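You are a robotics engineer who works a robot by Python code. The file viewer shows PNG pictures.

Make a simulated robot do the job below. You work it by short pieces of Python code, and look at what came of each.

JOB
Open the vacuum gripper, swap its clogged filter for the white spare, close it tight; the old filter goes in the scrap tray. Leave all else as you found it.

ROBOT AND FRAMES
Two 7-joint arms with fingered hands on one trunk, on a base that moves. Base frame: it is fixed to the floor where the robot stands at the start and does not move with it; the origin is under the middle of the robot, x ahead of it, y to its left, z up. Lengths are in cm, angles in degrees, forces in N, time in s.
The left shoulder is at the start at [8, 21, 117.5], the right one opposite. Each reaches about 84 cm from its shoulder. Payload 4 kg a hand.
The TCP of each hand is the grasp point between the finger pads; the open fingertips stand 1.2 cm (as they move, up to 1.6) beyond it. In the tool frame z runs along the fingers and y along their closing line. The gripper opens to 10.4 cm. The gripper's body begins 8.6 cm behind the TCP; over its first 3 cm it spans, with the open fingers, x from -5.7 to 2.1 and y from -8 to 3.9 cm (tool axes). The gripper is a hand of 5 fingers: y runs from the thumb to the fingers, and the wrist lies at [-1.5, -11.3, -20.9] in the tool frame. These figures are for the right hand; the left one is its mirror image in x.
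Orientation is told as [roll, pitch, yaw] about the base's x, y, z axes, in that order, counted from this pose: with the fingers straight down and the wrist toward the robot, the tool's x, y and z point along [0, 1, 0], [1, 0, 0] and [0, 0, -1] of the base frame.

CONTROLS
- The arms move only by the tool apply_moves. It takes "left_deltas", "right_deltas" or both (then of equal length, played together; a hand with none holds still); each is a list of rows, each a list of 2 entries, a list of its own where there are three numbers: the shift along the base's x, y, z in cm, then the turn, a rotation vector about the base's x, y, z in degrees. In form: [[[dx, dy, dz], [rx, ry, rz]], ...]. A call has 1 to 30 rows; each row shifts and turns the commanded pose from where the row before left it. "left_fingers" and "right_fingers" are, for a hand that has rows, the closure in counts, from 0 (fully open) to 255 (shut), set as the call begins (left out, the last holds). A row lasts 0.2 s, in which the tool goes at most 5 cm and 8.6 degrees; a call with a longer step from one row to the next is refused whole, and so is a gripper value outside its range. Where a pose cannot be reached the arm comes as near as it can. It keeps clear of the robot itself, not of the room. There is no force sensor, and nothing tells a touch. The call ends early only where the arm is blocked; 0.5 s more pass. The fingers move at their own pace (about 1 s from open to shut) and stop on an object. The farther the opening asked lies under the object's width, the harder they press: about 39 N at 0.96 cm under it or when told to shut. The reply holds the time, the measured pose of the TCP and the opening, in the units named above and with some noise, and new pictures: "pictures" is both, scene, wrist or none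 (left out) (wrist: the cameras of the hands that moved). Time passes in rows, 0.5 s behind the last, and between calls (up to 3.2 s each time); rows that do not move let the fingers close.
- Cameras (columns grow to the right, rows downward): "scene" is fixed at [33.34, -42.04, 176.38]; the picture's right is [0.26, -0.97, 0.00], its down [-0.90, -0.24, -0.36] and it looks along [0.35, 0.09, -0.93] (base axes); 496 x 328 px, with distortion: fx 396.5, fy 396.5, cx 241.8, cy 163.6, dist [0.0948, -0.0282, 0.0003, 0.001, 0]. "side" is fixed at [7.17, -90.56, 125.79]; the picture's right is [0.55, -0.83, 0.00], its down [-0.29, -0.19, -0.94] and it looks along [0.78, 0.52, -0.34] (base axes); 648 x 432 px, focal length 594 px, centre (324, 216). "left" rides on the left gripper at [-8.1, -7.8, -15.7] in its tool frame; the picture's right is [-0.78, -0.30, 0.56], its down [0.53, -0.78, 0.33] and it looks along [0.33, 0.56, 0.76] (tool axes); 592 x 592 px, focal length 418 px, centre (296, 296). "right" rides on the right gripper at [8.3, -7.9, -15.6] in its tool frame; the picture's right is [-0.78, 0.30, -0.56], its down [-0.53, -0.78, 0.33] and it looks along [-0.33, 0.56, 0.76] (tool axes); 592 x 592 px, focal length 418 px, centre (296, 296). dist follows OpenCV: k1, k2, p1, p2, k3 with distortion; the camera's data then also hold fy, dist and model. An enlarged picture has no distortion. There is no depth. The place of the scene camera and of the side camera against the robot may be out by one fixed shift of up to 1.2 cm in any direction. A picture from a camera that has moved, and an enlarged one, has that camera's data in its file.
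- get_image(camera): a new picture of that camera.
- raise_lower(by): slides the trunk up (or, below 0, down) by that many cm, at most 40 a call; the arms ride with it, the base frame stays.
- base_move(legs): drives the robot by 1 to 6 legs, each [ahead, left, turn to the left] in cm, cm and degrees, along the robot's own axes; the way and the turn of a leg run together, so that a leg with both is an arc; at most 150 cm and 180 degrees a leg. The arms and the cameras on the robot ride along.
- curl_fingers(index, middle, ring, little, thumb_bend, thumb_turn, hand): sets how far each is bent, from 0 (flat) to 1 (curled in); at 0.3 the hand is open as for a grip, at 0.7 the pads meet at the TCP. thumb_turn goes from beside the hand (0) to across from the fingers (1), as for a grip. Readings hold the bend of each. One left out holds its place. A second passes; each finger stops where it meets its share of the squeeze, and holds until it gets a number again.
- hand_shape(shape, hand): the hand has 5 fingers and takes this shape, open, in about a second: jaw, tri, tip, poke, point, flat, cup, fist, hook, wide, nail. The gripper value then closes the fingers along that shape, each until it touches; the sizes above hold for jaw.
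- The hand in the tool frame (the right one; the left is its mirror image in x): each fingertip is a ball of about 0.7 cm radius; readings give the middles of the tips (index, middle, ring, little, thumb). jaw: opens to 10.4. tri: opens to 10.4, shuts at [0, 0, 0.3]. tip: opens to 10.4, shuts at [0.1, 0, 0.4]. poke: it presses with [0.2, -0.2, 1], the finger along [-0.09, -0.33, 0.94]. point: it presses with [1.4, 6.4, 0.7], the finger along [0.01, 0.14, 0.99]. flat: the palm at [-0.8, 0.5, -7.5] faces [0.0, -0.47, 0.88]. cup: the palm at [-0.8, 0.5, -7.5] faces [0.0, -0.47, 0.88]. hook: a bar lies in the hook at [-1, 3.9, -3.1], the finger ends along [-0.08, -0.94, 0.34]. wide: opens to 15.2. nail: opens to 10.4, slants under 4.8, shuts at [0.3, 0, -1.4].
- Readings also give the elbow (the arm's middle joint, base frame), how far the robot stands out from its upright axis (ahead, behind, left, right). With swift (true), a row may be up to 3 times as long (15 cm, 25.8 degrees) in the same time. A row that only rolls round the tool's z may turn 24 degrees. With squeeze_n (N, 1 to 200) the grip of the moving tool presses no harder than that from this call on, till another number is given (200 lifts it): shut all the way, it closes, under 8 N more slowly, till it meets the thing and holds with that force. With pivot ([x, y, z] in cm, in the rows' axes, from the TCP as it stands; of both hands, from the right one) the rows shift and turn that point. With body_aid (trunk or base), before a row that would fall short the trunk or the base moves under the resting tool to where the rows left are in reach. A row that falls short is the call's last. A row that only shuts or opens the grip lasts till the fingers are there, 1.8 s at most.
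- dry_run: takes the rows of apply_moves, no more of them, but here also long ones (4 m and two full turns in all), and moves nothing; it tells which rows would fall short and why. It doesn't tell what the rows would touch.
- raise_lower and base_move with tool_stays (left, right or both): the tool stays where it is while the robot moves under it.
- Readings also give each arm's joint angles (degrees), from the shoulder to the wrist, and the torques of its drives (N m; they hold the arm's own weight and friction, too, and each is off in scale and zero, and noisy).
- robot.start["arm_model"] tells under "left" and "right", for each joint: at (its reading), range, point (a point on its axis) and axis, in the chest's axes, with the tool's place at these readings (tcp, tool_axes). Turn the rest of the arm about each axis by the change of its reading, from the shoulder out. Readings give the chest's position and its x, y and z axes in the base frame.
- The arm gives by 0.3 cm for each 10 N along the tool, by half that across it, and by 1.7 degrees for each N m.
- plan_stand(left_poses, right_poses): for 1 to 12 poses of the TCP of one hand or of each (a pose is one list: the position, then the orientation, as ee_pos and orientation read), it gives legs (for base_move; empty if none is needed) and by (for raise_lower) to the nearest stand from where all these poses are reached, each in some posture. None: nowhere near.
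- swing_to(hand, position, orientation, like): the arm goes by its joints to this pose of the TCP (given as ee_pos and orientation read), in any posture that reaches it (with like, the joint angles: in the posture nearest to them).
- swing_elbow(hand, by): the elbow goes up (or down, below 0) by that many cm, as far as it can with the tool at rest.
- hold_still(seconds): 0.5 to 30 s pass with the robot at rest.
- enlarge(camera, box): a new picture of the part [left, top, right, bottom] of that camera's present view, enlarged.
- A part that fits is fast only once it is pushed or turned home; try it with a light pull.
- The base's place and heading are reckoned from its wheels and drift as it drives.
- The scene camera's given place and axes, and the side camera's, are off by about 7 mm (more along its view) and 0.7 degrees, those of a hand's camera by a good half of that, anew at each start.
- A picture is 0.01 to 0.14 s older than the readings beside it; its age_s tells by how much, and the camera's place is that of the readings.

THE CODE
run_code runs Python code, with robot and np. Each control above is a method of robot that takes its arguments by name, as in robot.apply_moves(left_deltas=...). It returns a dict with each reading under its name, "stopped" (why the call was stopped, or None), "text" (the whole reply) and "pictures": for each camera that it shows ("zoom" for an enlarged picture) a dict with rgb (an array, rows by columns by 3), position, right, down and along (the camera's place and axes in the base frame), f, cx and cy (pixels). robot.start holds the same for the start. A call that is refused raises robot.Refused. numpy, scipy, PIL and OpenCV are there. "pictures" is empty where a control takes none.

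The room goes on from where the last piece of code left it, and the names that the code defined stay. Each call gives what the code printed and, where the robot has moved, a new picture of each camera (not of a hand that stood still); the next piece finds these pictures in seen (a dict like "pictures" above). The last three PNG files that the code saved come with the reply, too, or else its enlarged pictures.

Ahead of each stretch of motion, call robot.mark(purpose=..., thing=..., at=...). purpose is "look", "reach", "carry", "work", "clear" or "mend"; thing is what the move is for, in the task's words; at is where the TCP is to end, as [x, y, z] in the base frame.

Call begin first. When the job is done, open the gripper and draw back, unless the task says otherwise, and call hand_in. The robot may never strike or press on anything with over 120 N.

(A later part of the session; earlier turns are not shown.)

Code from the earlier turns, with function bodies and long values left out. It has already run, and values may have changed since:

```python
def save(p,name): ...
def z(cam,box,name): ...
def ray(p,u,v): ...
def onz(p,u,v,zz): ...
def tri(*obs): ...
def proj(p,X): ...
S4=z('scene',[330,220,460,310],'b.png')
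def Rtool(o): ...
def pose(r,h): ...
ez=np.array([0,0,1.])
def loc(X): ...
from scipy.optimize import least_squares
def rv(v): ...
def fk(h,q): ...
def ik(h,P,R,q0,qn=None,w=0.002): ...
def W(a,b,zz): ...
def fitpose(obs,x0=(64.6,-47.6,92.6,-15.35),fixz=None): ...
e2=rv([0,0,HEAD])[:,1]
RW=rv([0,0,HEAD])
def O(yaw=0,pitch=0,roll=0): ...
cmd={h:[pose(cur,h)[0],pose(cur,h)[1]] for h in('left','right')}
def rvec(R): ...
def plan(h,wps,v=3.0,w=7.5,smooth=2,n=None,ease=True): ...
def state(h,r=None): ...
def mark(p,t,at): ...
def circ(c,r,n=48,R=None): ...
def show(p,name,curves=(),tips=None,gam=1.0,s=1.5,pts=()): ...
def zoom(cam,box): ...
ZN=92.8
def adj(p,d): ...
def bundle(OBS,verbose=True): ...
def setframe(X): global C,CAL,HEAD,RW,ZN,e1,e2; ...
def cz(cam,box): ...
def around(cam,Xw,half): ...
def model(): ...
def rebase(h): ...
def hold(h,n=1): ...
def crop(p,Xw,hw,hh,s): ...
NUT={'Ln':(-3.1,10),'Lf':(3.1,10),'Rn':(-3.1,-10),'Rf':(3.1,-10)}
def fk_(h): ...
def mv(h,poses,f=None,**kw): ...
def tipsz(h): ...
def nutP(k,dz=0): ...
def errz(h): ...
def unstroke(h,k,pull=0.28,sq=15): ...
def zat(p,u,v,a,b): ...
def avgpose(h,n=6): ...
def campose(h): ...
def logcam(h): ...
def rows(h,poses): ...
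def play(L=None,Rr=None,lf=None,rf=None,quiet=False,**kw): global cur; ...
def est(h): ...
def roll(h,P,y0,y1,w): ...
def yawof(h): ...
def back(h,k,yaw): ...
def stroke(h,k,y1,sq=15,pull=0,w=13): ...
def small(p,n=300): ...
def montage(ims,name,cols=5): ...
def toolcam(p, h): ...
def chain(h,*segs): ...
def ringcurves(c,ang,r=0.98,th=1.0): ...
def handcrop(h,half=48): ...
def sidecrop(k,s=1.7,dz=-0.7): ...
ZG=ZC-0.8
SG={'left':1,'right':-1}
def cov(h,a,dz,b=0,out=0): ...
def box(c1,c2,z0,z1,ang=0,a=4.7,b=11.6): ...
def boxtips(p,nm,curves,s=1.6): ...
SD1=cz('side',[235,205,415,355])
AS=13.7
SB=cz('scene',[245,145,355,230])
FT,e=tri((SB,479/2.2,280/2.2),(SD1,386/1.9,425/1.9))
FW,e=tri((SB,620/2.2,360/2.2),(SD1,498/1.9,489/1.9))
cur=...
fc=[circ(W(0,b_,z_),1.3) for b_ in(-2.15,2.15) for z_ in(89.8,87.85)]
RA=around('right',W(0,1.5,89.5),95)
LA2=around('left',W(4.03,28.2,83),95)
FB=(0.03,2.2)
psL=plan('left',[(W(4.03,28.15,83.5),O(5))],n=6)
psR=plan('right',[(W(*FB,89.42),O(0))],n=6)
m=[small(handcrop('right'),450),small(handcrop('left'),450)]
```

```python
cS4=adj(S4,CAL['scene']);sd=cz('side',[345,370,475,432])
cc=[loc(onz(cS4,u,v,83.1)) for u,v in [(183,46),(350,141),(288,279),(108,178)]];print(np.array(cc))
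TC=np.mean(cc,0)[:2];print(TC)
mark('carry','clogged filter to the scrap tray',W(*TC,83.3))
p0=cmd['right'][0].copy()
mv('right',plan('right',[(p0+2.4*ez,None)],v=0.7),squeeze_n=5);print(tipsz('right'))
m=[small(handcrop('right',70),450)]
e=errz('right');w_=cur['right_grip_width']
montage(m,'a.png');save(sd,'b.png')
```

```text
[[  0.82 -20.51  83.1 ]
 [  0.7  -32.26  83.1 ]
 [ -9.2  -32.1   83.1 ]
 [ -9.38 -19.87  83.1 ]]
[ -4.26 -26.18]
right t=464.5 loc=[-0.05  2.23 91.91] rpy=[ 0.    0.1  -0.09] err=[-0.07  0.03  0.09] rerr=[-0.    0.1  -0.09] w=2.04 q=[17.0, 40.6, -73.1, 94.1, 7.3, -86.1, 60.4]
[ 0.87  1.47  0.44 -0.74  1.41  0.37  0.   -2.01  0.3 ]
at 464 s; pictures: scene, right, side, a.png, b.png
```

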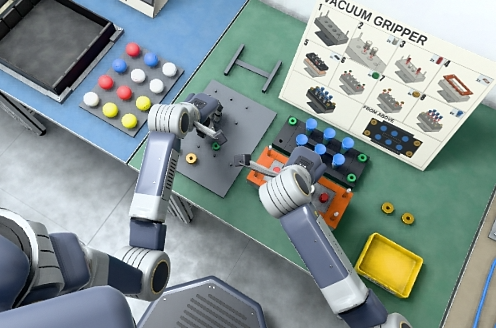

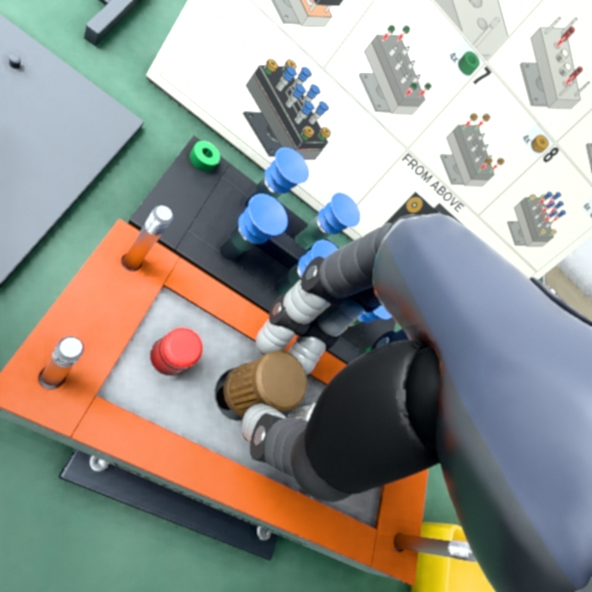

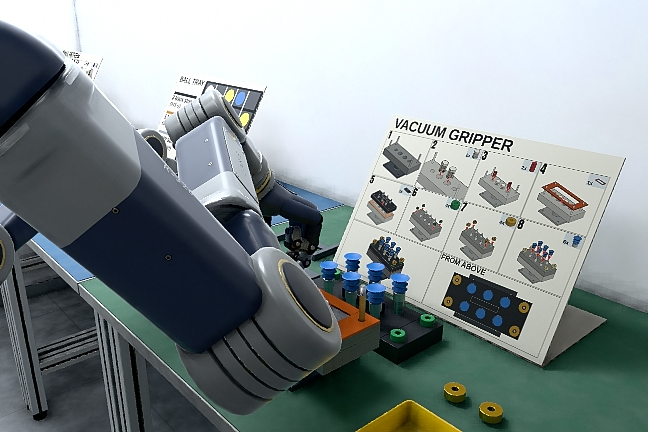

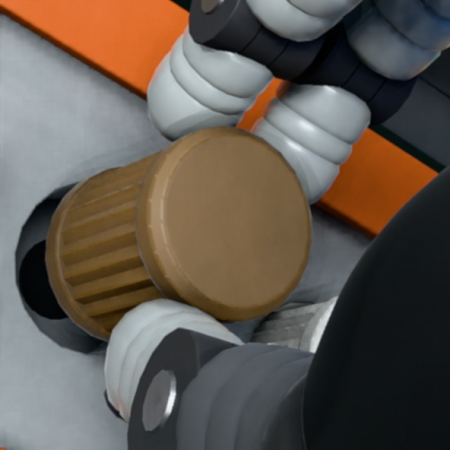

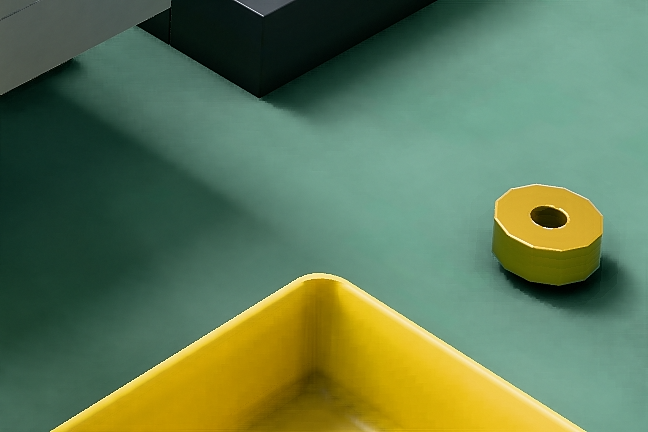

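```python
Xr,e=tri((cS4,183,48),(sd,320,275));print(loc(Xr),e)
Xf,e=tri((cS4,186,70),(sd,316,370));print(loc(Xf),e)
zr=Xr[2];TC=np.mean([loc(onz(cS4,u,v,zr)) for u,v in [(183,46),(350,141),(288,279),(108,178)]],0)[:2];print(TC)
p0=cmd['right'][0].copy()
mv('right',plan('right',[(p0+5.8*ez-1.0*e2,None),(W(-2,-16,97.7),O(8)),(W(*TC,92),O(12)),(W(*TC,86),None)],v=3.3))
print(tipsz('right'),loc(cur['right_elbow']))
p=adj(robot.get_image(camera='right')['pictures']['right'],CAL['right'])
show(p,'a.png',box(*TC,zr,80.1,a=5,b=6),'right',s=1.4)
save(cz('scene',[330,215,460,310]),'b.png')
```

```text
[  0.58 -20.49  83.3 ] [0.06, 0.06]
[ -0.3  -21.45  81.79] [0.24, 0.24]
[ -4.32 -26.13]
right t=468.4 loc=[ -4.36 -26.11  86.07] rpy=[ 0.    0.1  11.91] err=[-0.04  0.02  0.07] rerr=[-0.02  0.09 -0.09] w=1.93 q=[96.8, 28.7, -94.6, 101.8, 34.5, -61.7, -9.4]
[ 0.87  1.47  0.44 -0.74  1.41  0.37  0.05 -1.97  0.37] [-44.43 -32.56 101.16]
at 468 s; pictures: scene, right, side, a.png, b.png
```

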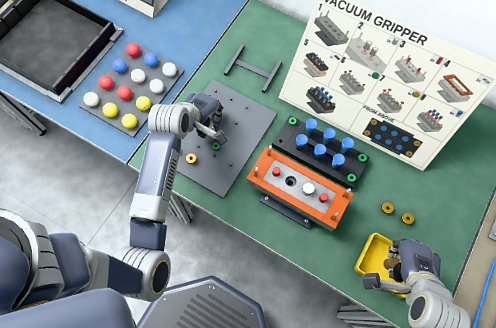

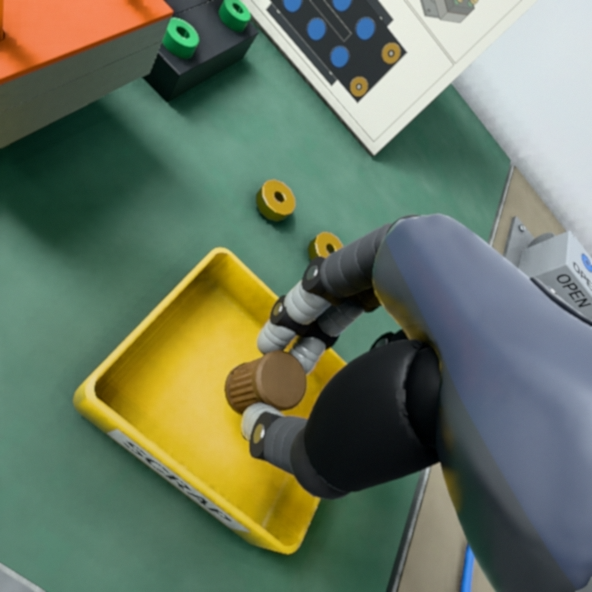

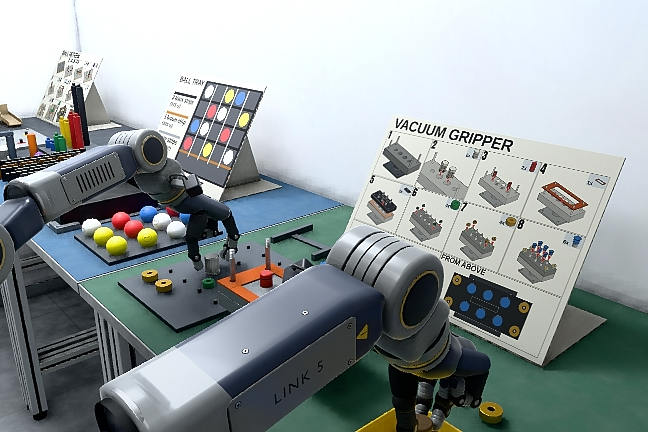

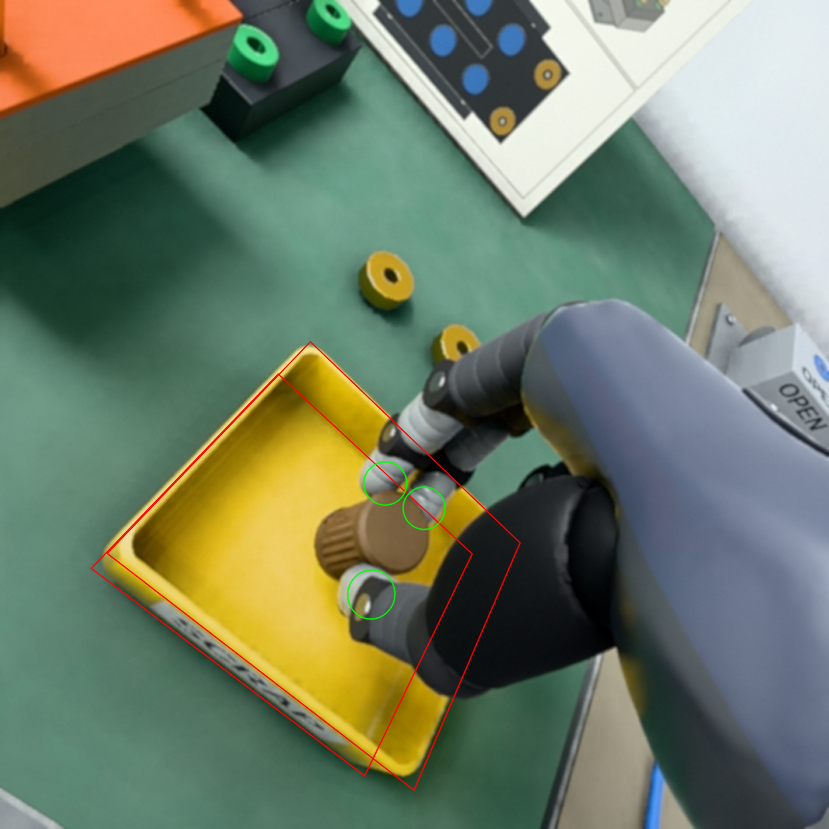

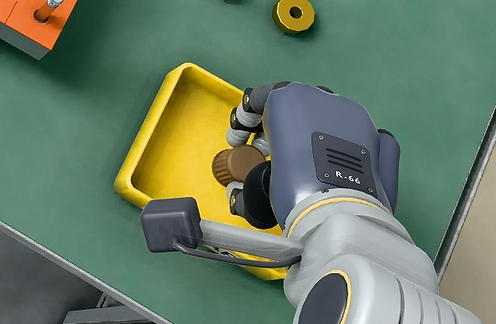

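```python
mv('right',plan('right',[(W(*TC,83.25),None)],v=0.9))
mark('clear','clogged filter',W(4,-21,98))
mv('right',hold('right'),172)
m=[small(handcrop('right',70),450)]
p0=cmd['right'][0].copy()
mv('right',plan('right',[(p0+6*ez,None),(W(7,-20,98),O(0,0,12))],v=3.2))
mark('reach','white spare filter',cmd['left'][0])
mv('left',hold('left'),255,squeeze_n=4);print(tipsz('left'))
m.append(small(handcrop('left',70),450))
montage(m,'a.png')
SB=cz('scene',[245,145,355,230]);show(SB,'b.png',[circ(W(0,b_,87.85),1.4) for b_ in(-2.2,2.2)],None,s=2.2)
save(cz('scene',[330,215,460,310]),'c.png')
```

```text
right t=469.7 loc=[ -4.31 -26.05  83.33] rpy=[ 0.    0.1  11.91] err=[0.01 0.09 0.08] rerr=[-0.02  0.09 -0.09] w=2.01 q=[99.1, 27.0, -97.7, 97.7, 33.9, -57.1, -11.9]
right t=471.2 loc=[ -4.33 -26.03  83.35] rpy=[-0.    0.2  11.91] err=[-0.01  0.1   0.1 ] rerr=[-0.04  0.19 -0.09] w=3.34 q=[99.2, 27.0, -97.7, 97.7, 33.9, -57.2, -11.9]
right t=473.6 loc=[  7.18 -19.98  98.01] rpy=[12.2  -0.1   0.01] err=[0.18 0.02 0.01] rerr=[ 0.2  -0.1   0.01] w=3.34 q=[54.0, 46.8, -63.2, 93.1, 41.4, -72.7, 23.8]
left t=475.3 loc=[ 4.1  28.24 83.37] rpy=[0.1  0.2  5.01] err=[ 0.07  0.09 -0.13] rerr=[0.08 0.21 0.01] w=1.86 q=[-32.8, 19.6, 52.9, 85.7, -4.7, -62.0, -18.2]
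[-0.89  1.6   0.38  0.82  1.66  0.45 -0.08 -1.91  0.25]
at 475 s; pictures: scene, right, left, side, a.png, b.png, c.png
```

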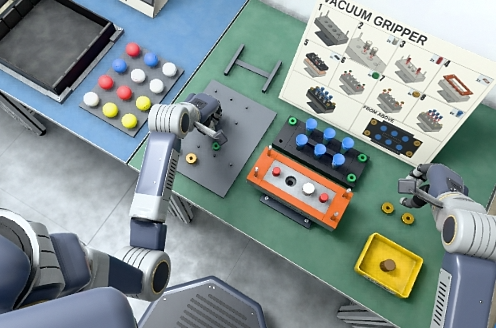

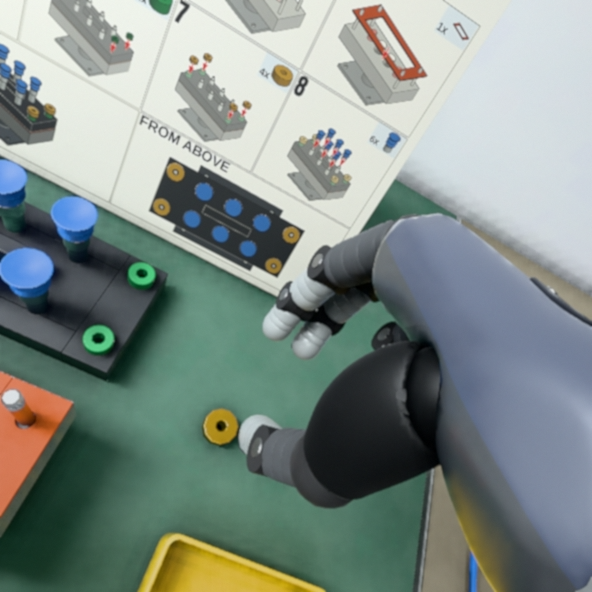

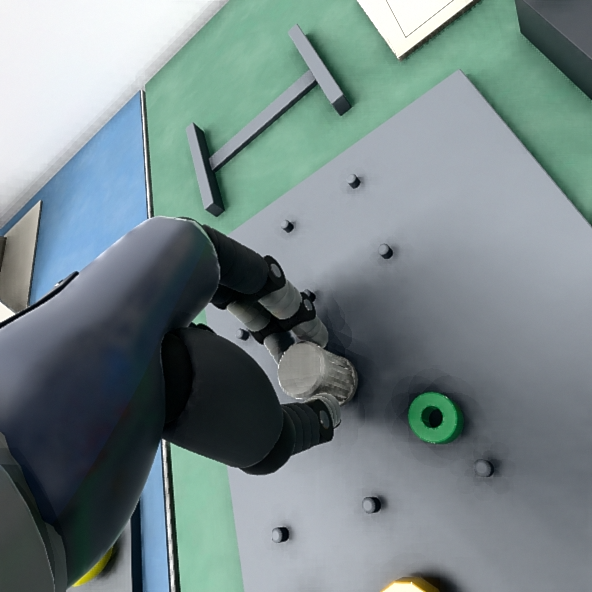

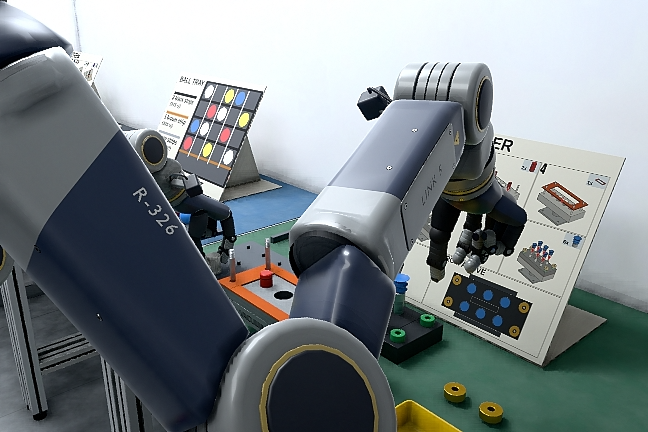

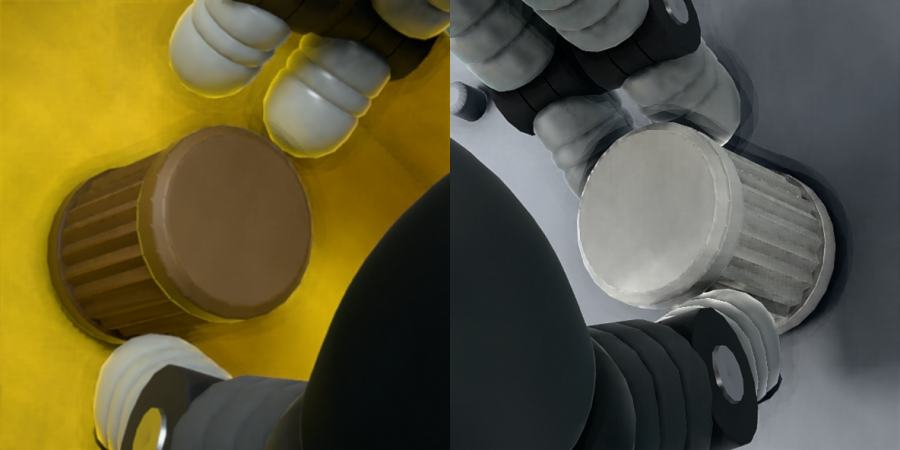

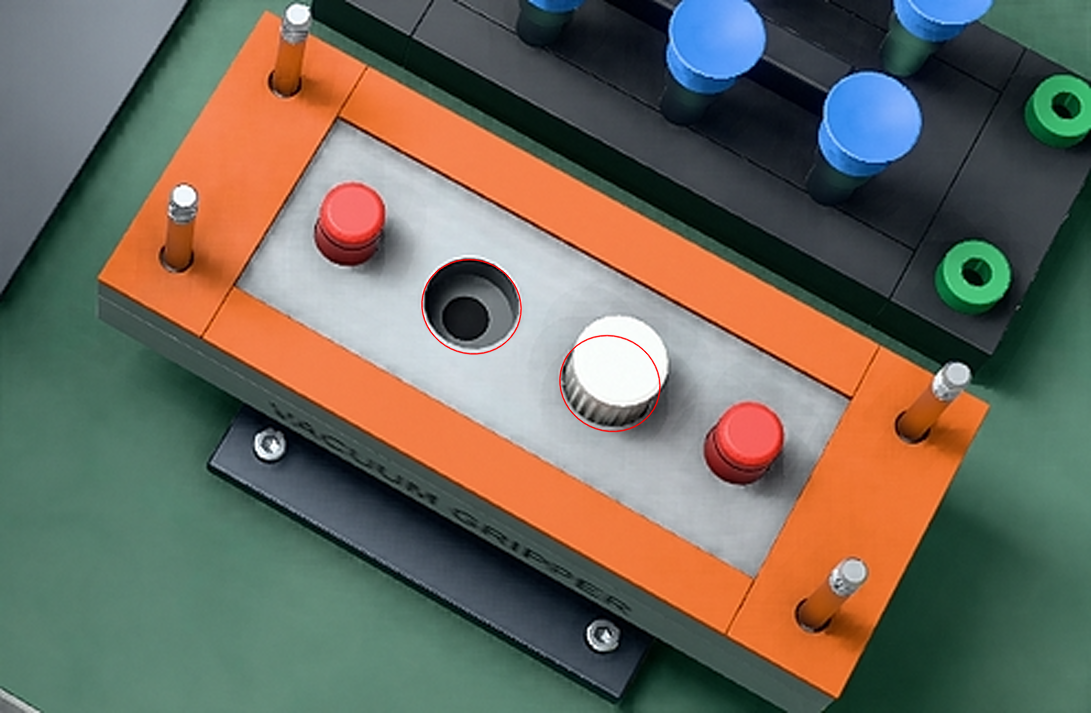

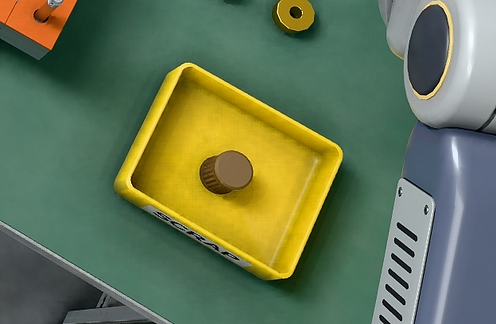

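```python
FB=(0.04,2.23)
mark('carry','white spare filter into the empty bore',W(*FB,89.4))
p0=cmd['left'][0].copy()
mv('left',plan('left',[(p0+4*ez,None),(W(2.5,19,97.8),O(3)),(W(0.3,4,97.8),O(0)),(W(*FB,94.5),None),(W(*FB,91.5),None)],v=3.0),squeeze_n=5);logcam('left')
print(tipsz('left'))
P_=cmd['left'][0]
LB2=around('left',W(*FB,89.5),80);show(LB2,'a.png',[circ(W(*FB,87.85),1.38)],None,s=1.6)
show(around('scene',W(*FB,89.5),28),'b.png',[circ(W(*FB,87.85),1.38)],None,s=2)
show(around('side',W(*FB,89.5),36),'c.png',[circ(W(*FB,87.85),1.38)],None,gam=0.7,s=1.5)
```

```text
left t=479.3 loc=[ 0.08  2.29 91.48] rpy=[ 0.1  -0.1   0.11] err=[ 0.04  0.06 -0.02] rerr=[ 0.1  -0.1   0.11] w=1.84 q=[-61.9, 25.5, 36.8, 91.6, -29.2, -76.8, 20.3]
[-0.82  1.63  0.45  0.88  1.46  0.44  0.1  -1.87  0.28]
at 479 s; pictures: scene, left, side, a.png, b.png, c.png
```

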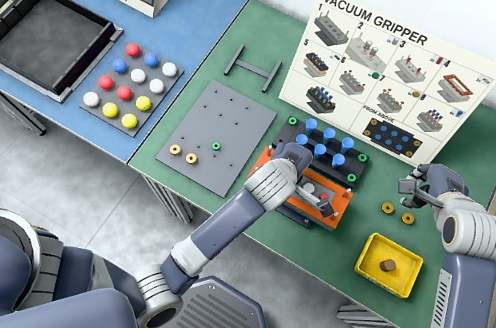

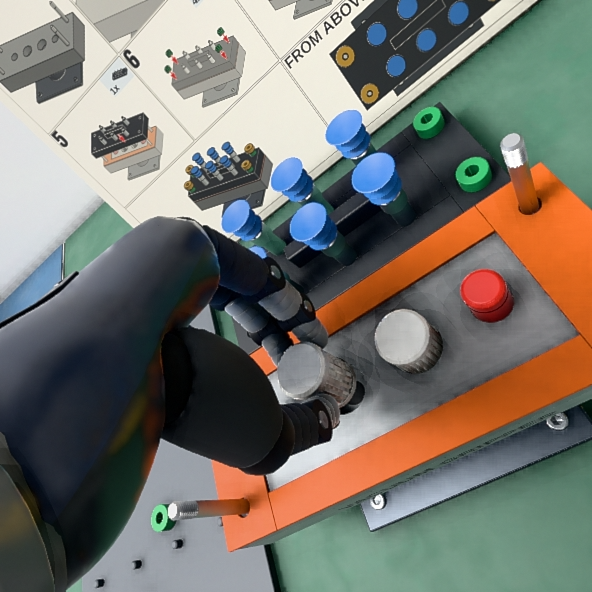

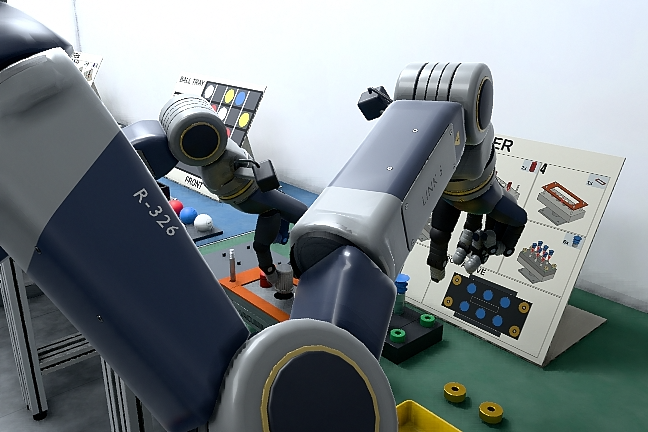

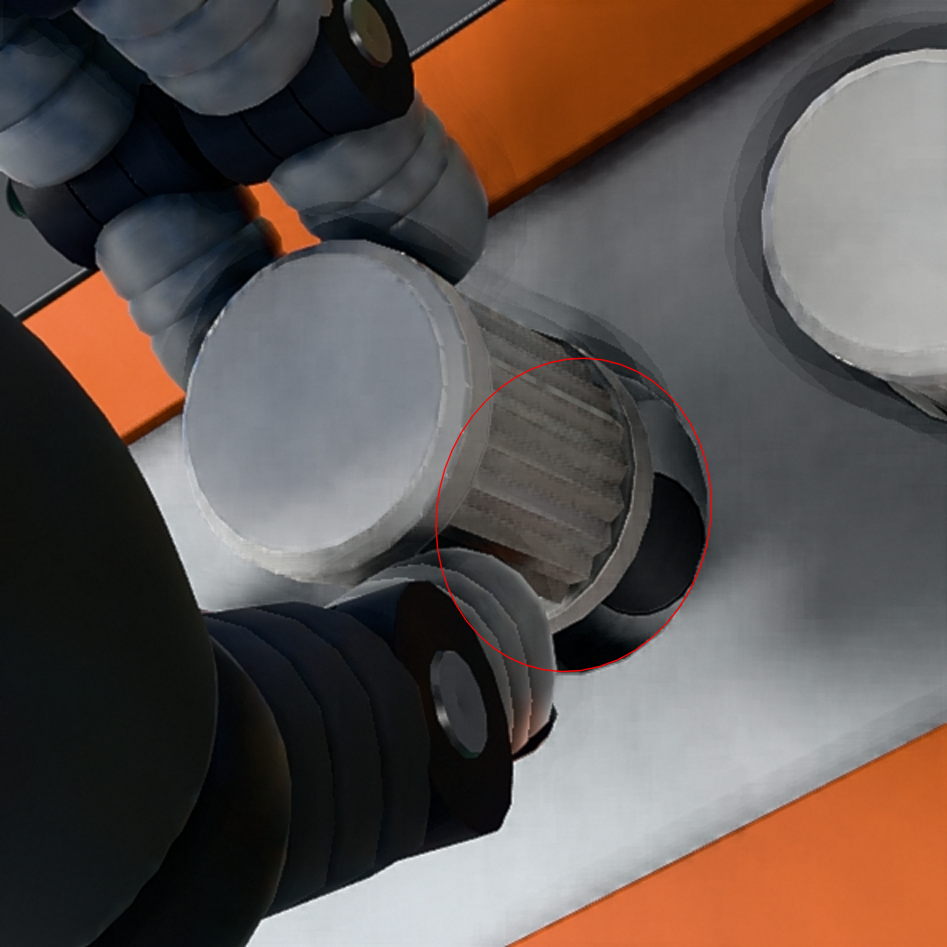

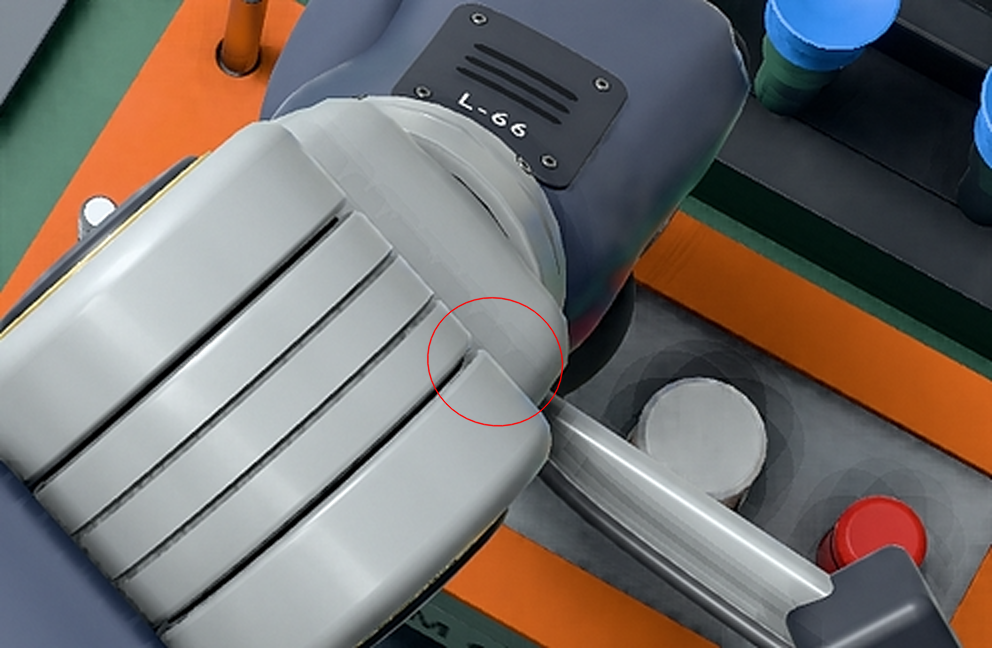

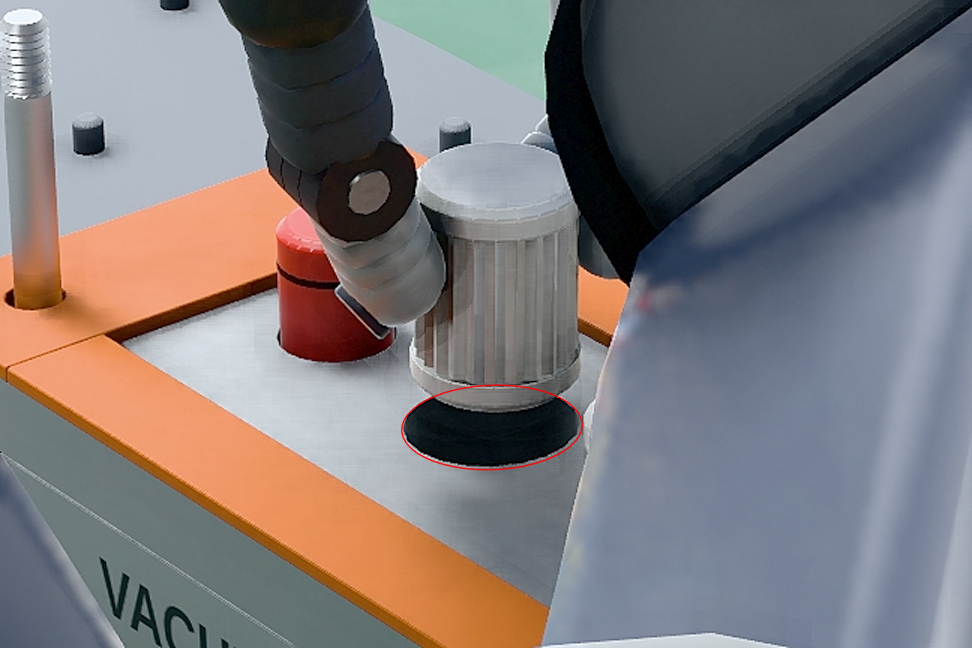

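```python
DF=around('side',W(*FB,89.5),36)
Xt,e=tri((LB2,316/1.6,400/1.6),(DF,498/1.5,174/1.5));print(loc(Xt),e)
cv=[circ(W(*FB,z_),r_) for z_,r_ in((Xt[2],1.15),(Xt[2]-3.3+0.15,1.3),(87.85,1.38))]
show(LB2,'a.png',cv,None,s=1.6);show(DF,'b.png',cv,None,gam=0.7,s=1.5)
```

```text
[ 0.09  2.04 92.13] [0.03, 0.03]
at 479 s; pictures: a.png, b.png
```

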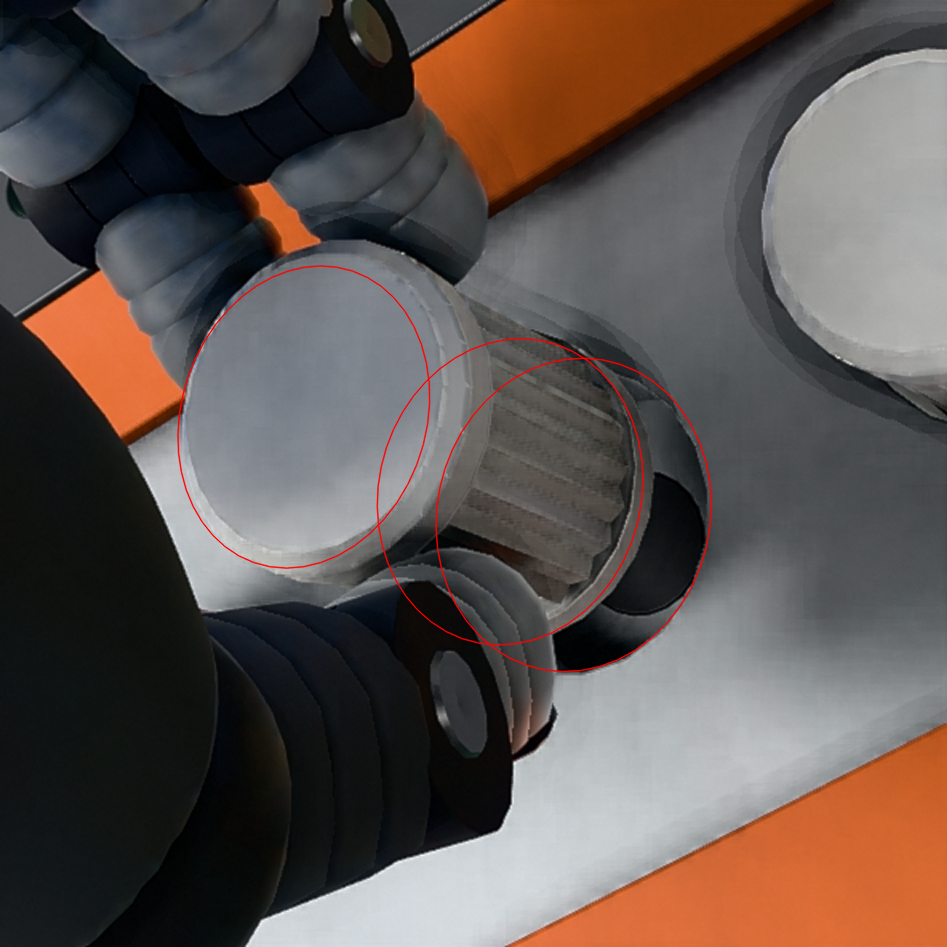

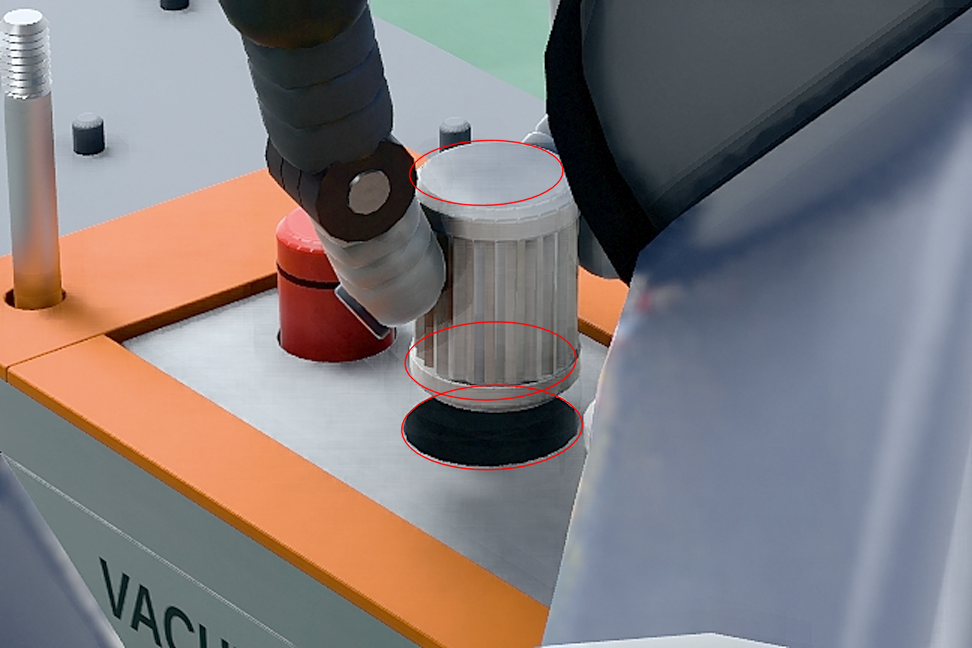

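```python
mv('left',plan('left',[(W(FB[0]-0.03,FB[1]+0.1,91.0),None),(W(FB[0]-0.03,FB[1]+0.12,89.2),None)],v=0.45,smooth=0));print(tipsz('left'))
cv=[circ(W(*FB,z_),r_) for z_,r_ in((89.78,1.15),(87.85,1.38))]
show(around('left',W(*FB,89.0),80),'a.png',cv,None,s=1.2);show(around('side',W(*FB,89.5),36),'b.png',cv,None,gam=0.7,s=1.5)
```

```text
left t=481.1 loc=[ 0.11  2.4  89.46] rpy=[0.1  0.   0.21] err=[0.11 0.05 0.26] rerr=[0.1  0.   0.21] w=1.75 q=[-62.0, 23.3, 37.0, 89.9, -28.3, -73.6, 21.9]
[-0.78  1.52  0.39  0.94  1.32  0.25  0.07 -1.71  0.36]
at 481 s; pictures: scene, left, side, a.png, b.png
```

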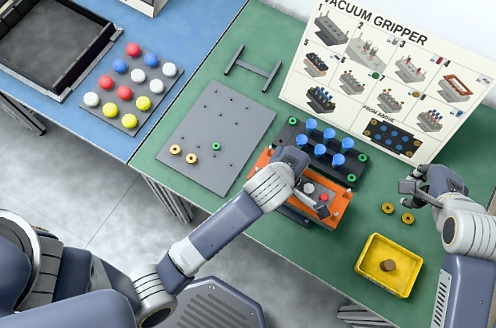

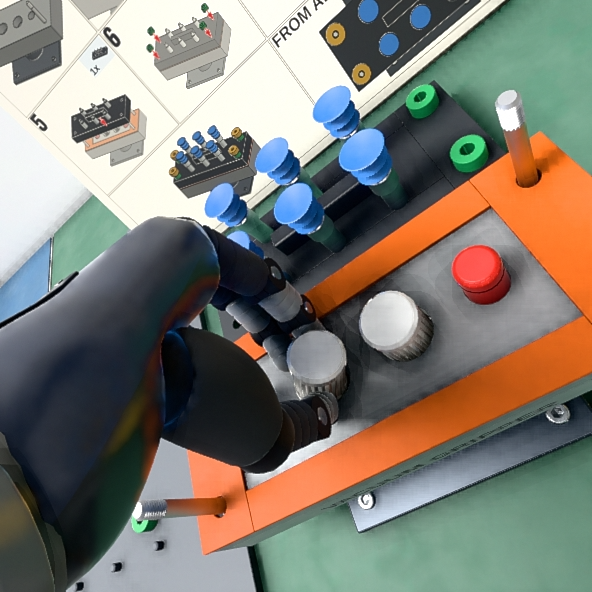

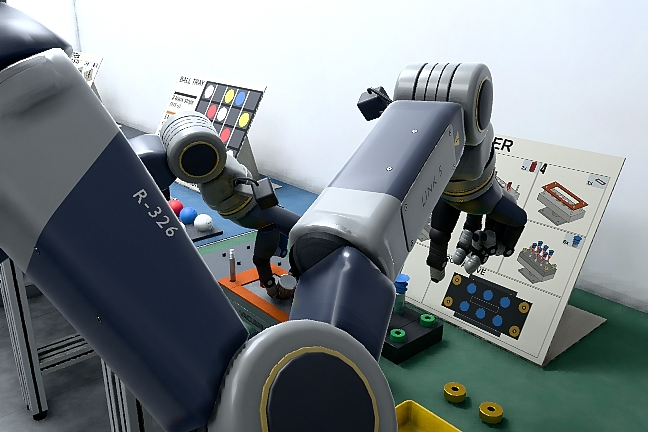

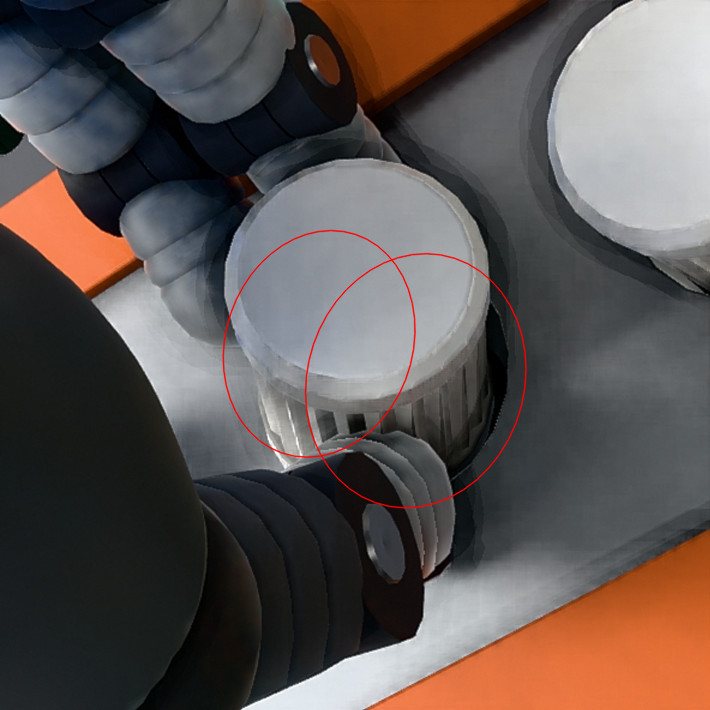

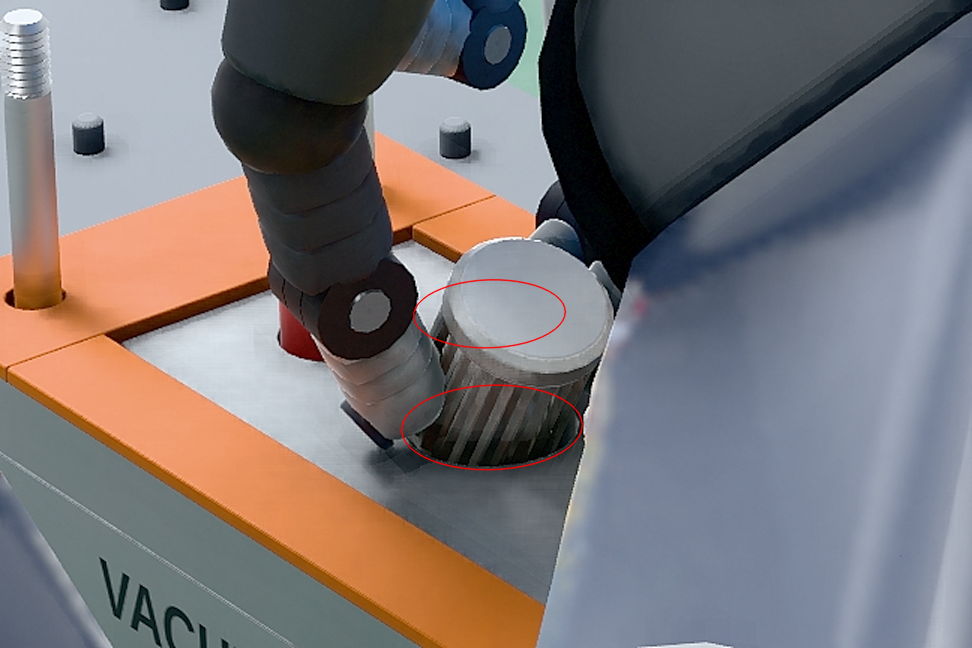

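```python
mark('mend','white spare filter, tilted in the bore',cmd['left'][0])
mv('left',hold('left'),152)
LB3=around('left',W(*FB,89.0),80);DG3=around('side',W(*FB,89.5),36)
show(LB3,'a.png',[],None,s=1.2);show(DG3,'b.png',[],None,gam=0.7,s=1.5)
```

```text
left t=482.6 loc=[ 0.11  2.58 89.36] rpy=[0.1  0.   0.21] err=[0.1  0.23 0.16] rerr=[0.1  0.   0.21] w=3.92 q=[-61.9, 23.3, 37.0, 89.8, -28.3, -73.5, 21.9]
at 483 s; pictures: scene, left, side, a.png, b.png
```

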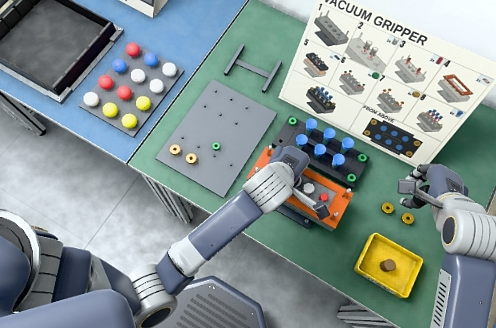

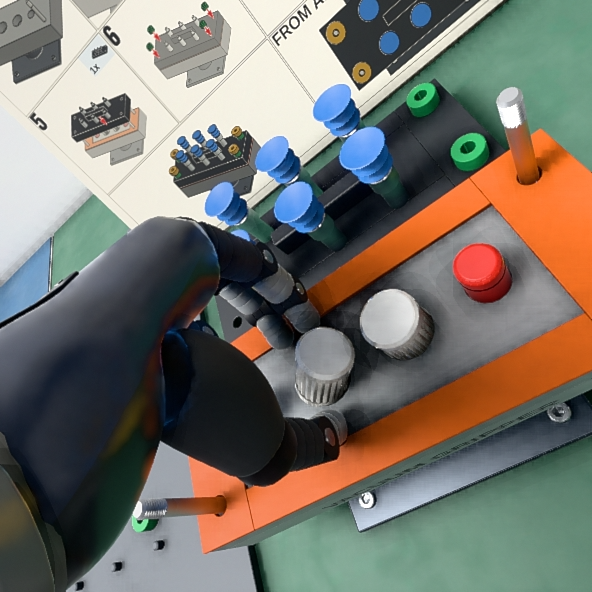

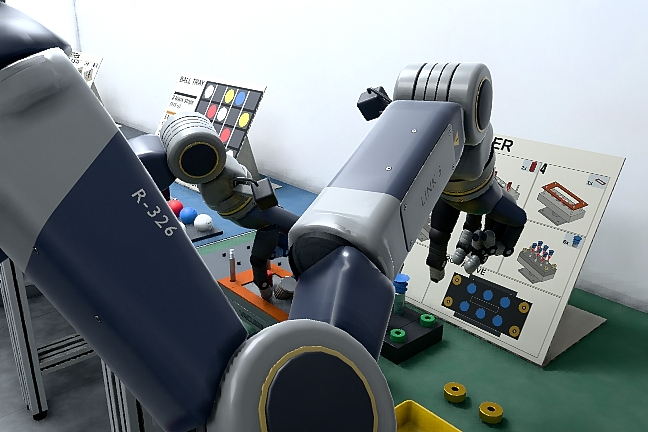

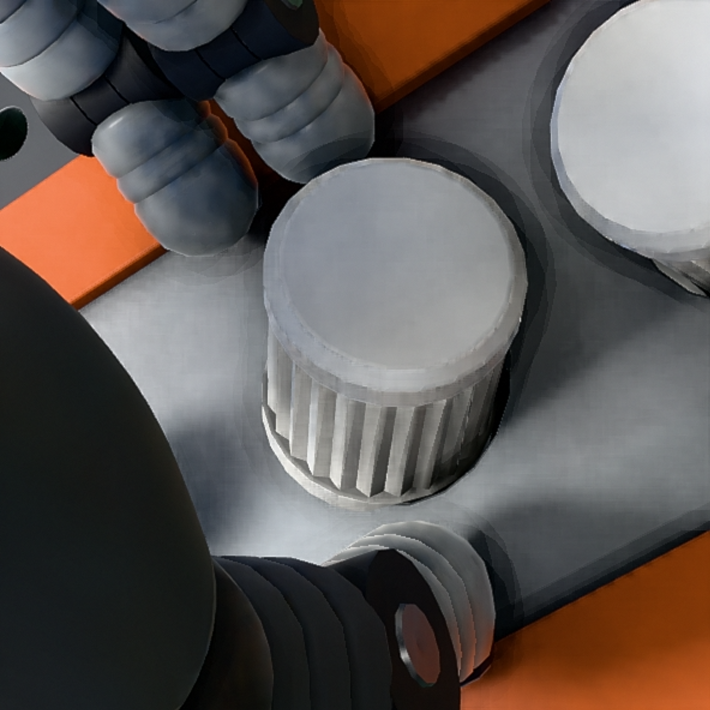

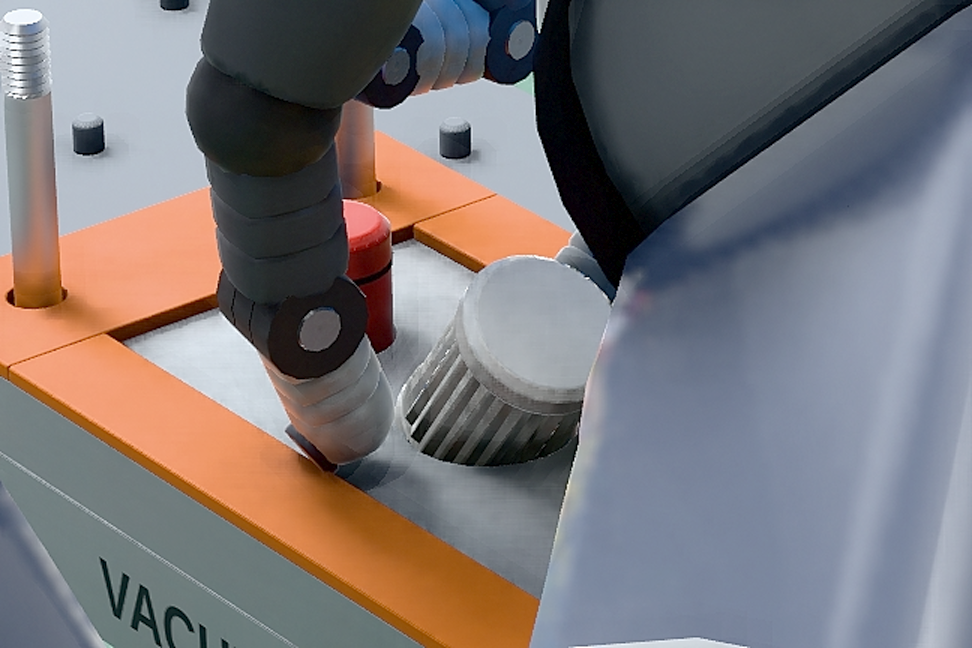

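```python
def fitcyl(obs,x0):
    def cir(x,d,r):
        Rr=RW@rv([x[3],0,0])@rv([0,x[4],0]);return circ(W(*x[:3])-d*Rr[:,2],r,n=360,R=Rr)
    def f(x):
        o=[]
        for p,s,d,r,pts in obs:
            c=proj(p,cir(x,d,r))
            for u,v in pts:
                q=np.array([u,v])/s;D=np.linalg.norm(c-q,axis=1);i=D.argmin();t=c[(i+1)%359]-c[(i-1)%359];t/=np.linalg.norm(t)
                o.append(t[0]*(q-c[i])[1]-t[1]*(q-c[i])[0])
        return np.array(o)
    s=least_squares(f,x0,diff_step=1e-4);return s.x,s.fun,cir
ob=[(LB3,1.2,0,1.15,[(395,368),(283,265),(510,275),(320,338),(470,345)]),(LB3,1.2,0.15,1.3,[(263,285),(527,285),(385,158)]),
    (LB3,1.2,3.1,1.3,[(263,420),(290,475),(350,507)]),(DG3,1.5,0,1.15,[(530,257),(477,305),(560,388),(505,360),(590,281)])]
x,res,cir=fitcyl(ob,[0.1,0.7,89.6,35,1]);print(x,res)
cv=[cir(x,0,1.15),cir(x,0.15,1.3),cir(x,3.1,1.3),circ(W(*FB,87.85),1.38)]
show(LB3,'a.png',cv,None,s=1.2);show(DG3,'b.png',cv,None,gam=0.7,s=1.5)
```

```text
[ 0.25  1.   90.01 36.92  1.19] [ 1.41 -3.51 -2.13 -0.62 -0.89  1.41  0.83 -0.05 -0.38  1.22 -1.   -0.01  0.9  -0.32 -1.54 -0.91]
at 483 s; pictures: a.png, b.png
```

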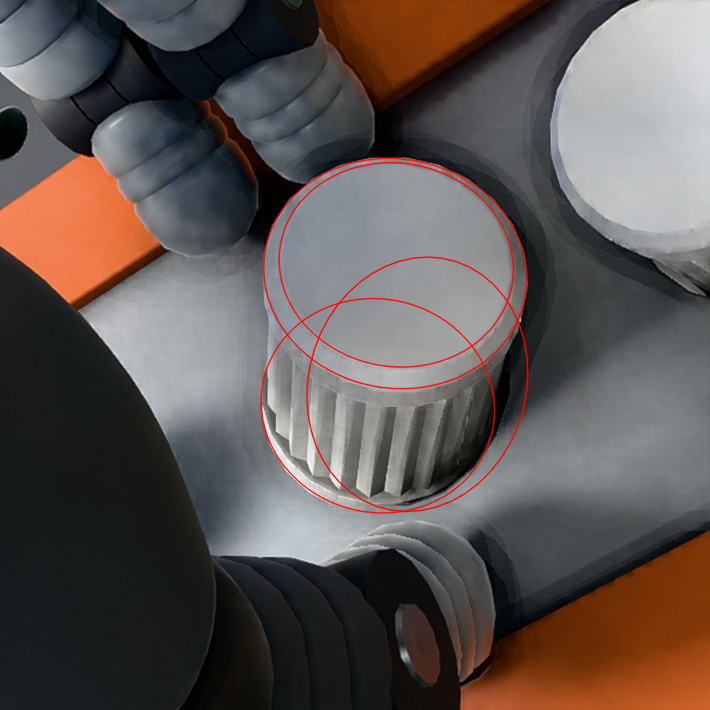

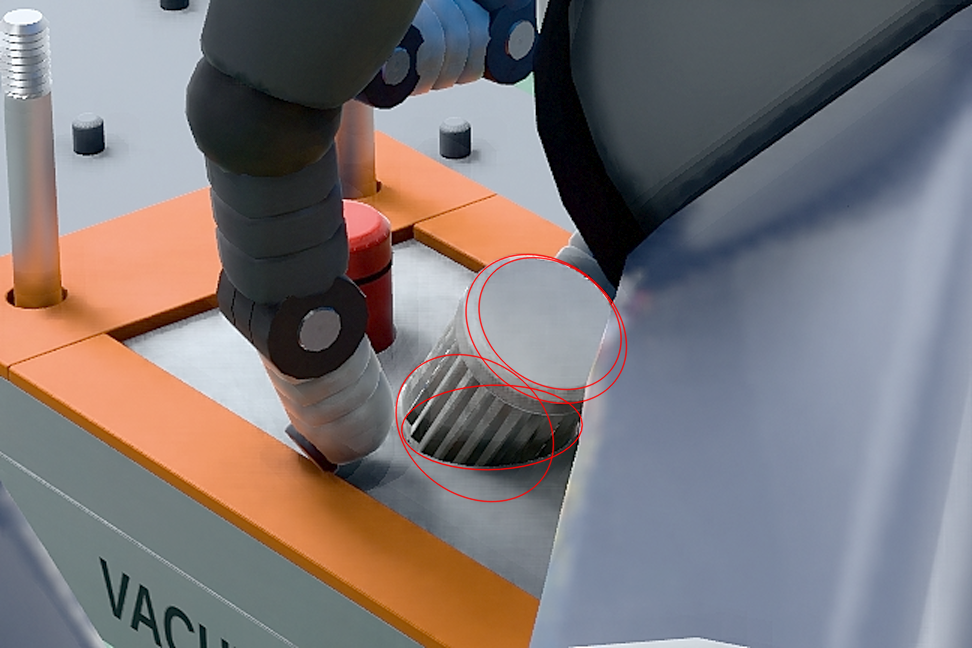

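```python
ps=plan('left',[(W(0.12,1.7,90.1),O(0,0,18)),(W(0.15,1.12,89.74),O(0,0,37))],w=6.5)
print(robot.dry_run(left_deltas=rows('left',ps))['text'])
mv('left',ps,163)
LB4=around('left',cmd['left'][0],80);DG4=around('side',W(*FB,89.5),45)
show(LB4,'a.png',[circ(cmd['left'][0]-0.3*cmd['left'][1][:,2],1.15,R=cmd['left'][1])],'left',s=1.2);show(DG4,'b.png',[],'left',gam=0.7,s=1.5)
show(around('scene',W(*FB,89.5),28),'c.png',[circ(W(*FB,87.85),1.38)],None,s=2)
```

```text
every row is in reach
left fingertips at the last pose, as now bent (base frame): [[67.1, -48.3, 88.9], [67.5, -47.1, 89.9], [63.6, -48.4, 95.7], [63.7, -47.9, 96.9], [62.1, -46.4, 89.4]]
left t=484.7 loc=[ 0.19  1.25 89.9 ] rpy=[37.1   0.    0.01] err=[0.04 0.14 0.16] rerr=[0.1  0.   0.01] w=3.66 q=[-62.5, 37.3, 25.0, 61.9, -64.3, -85.1, 26.4]
at 485 s; pictures: scene, left, side, a.png, b.png, c.png
```

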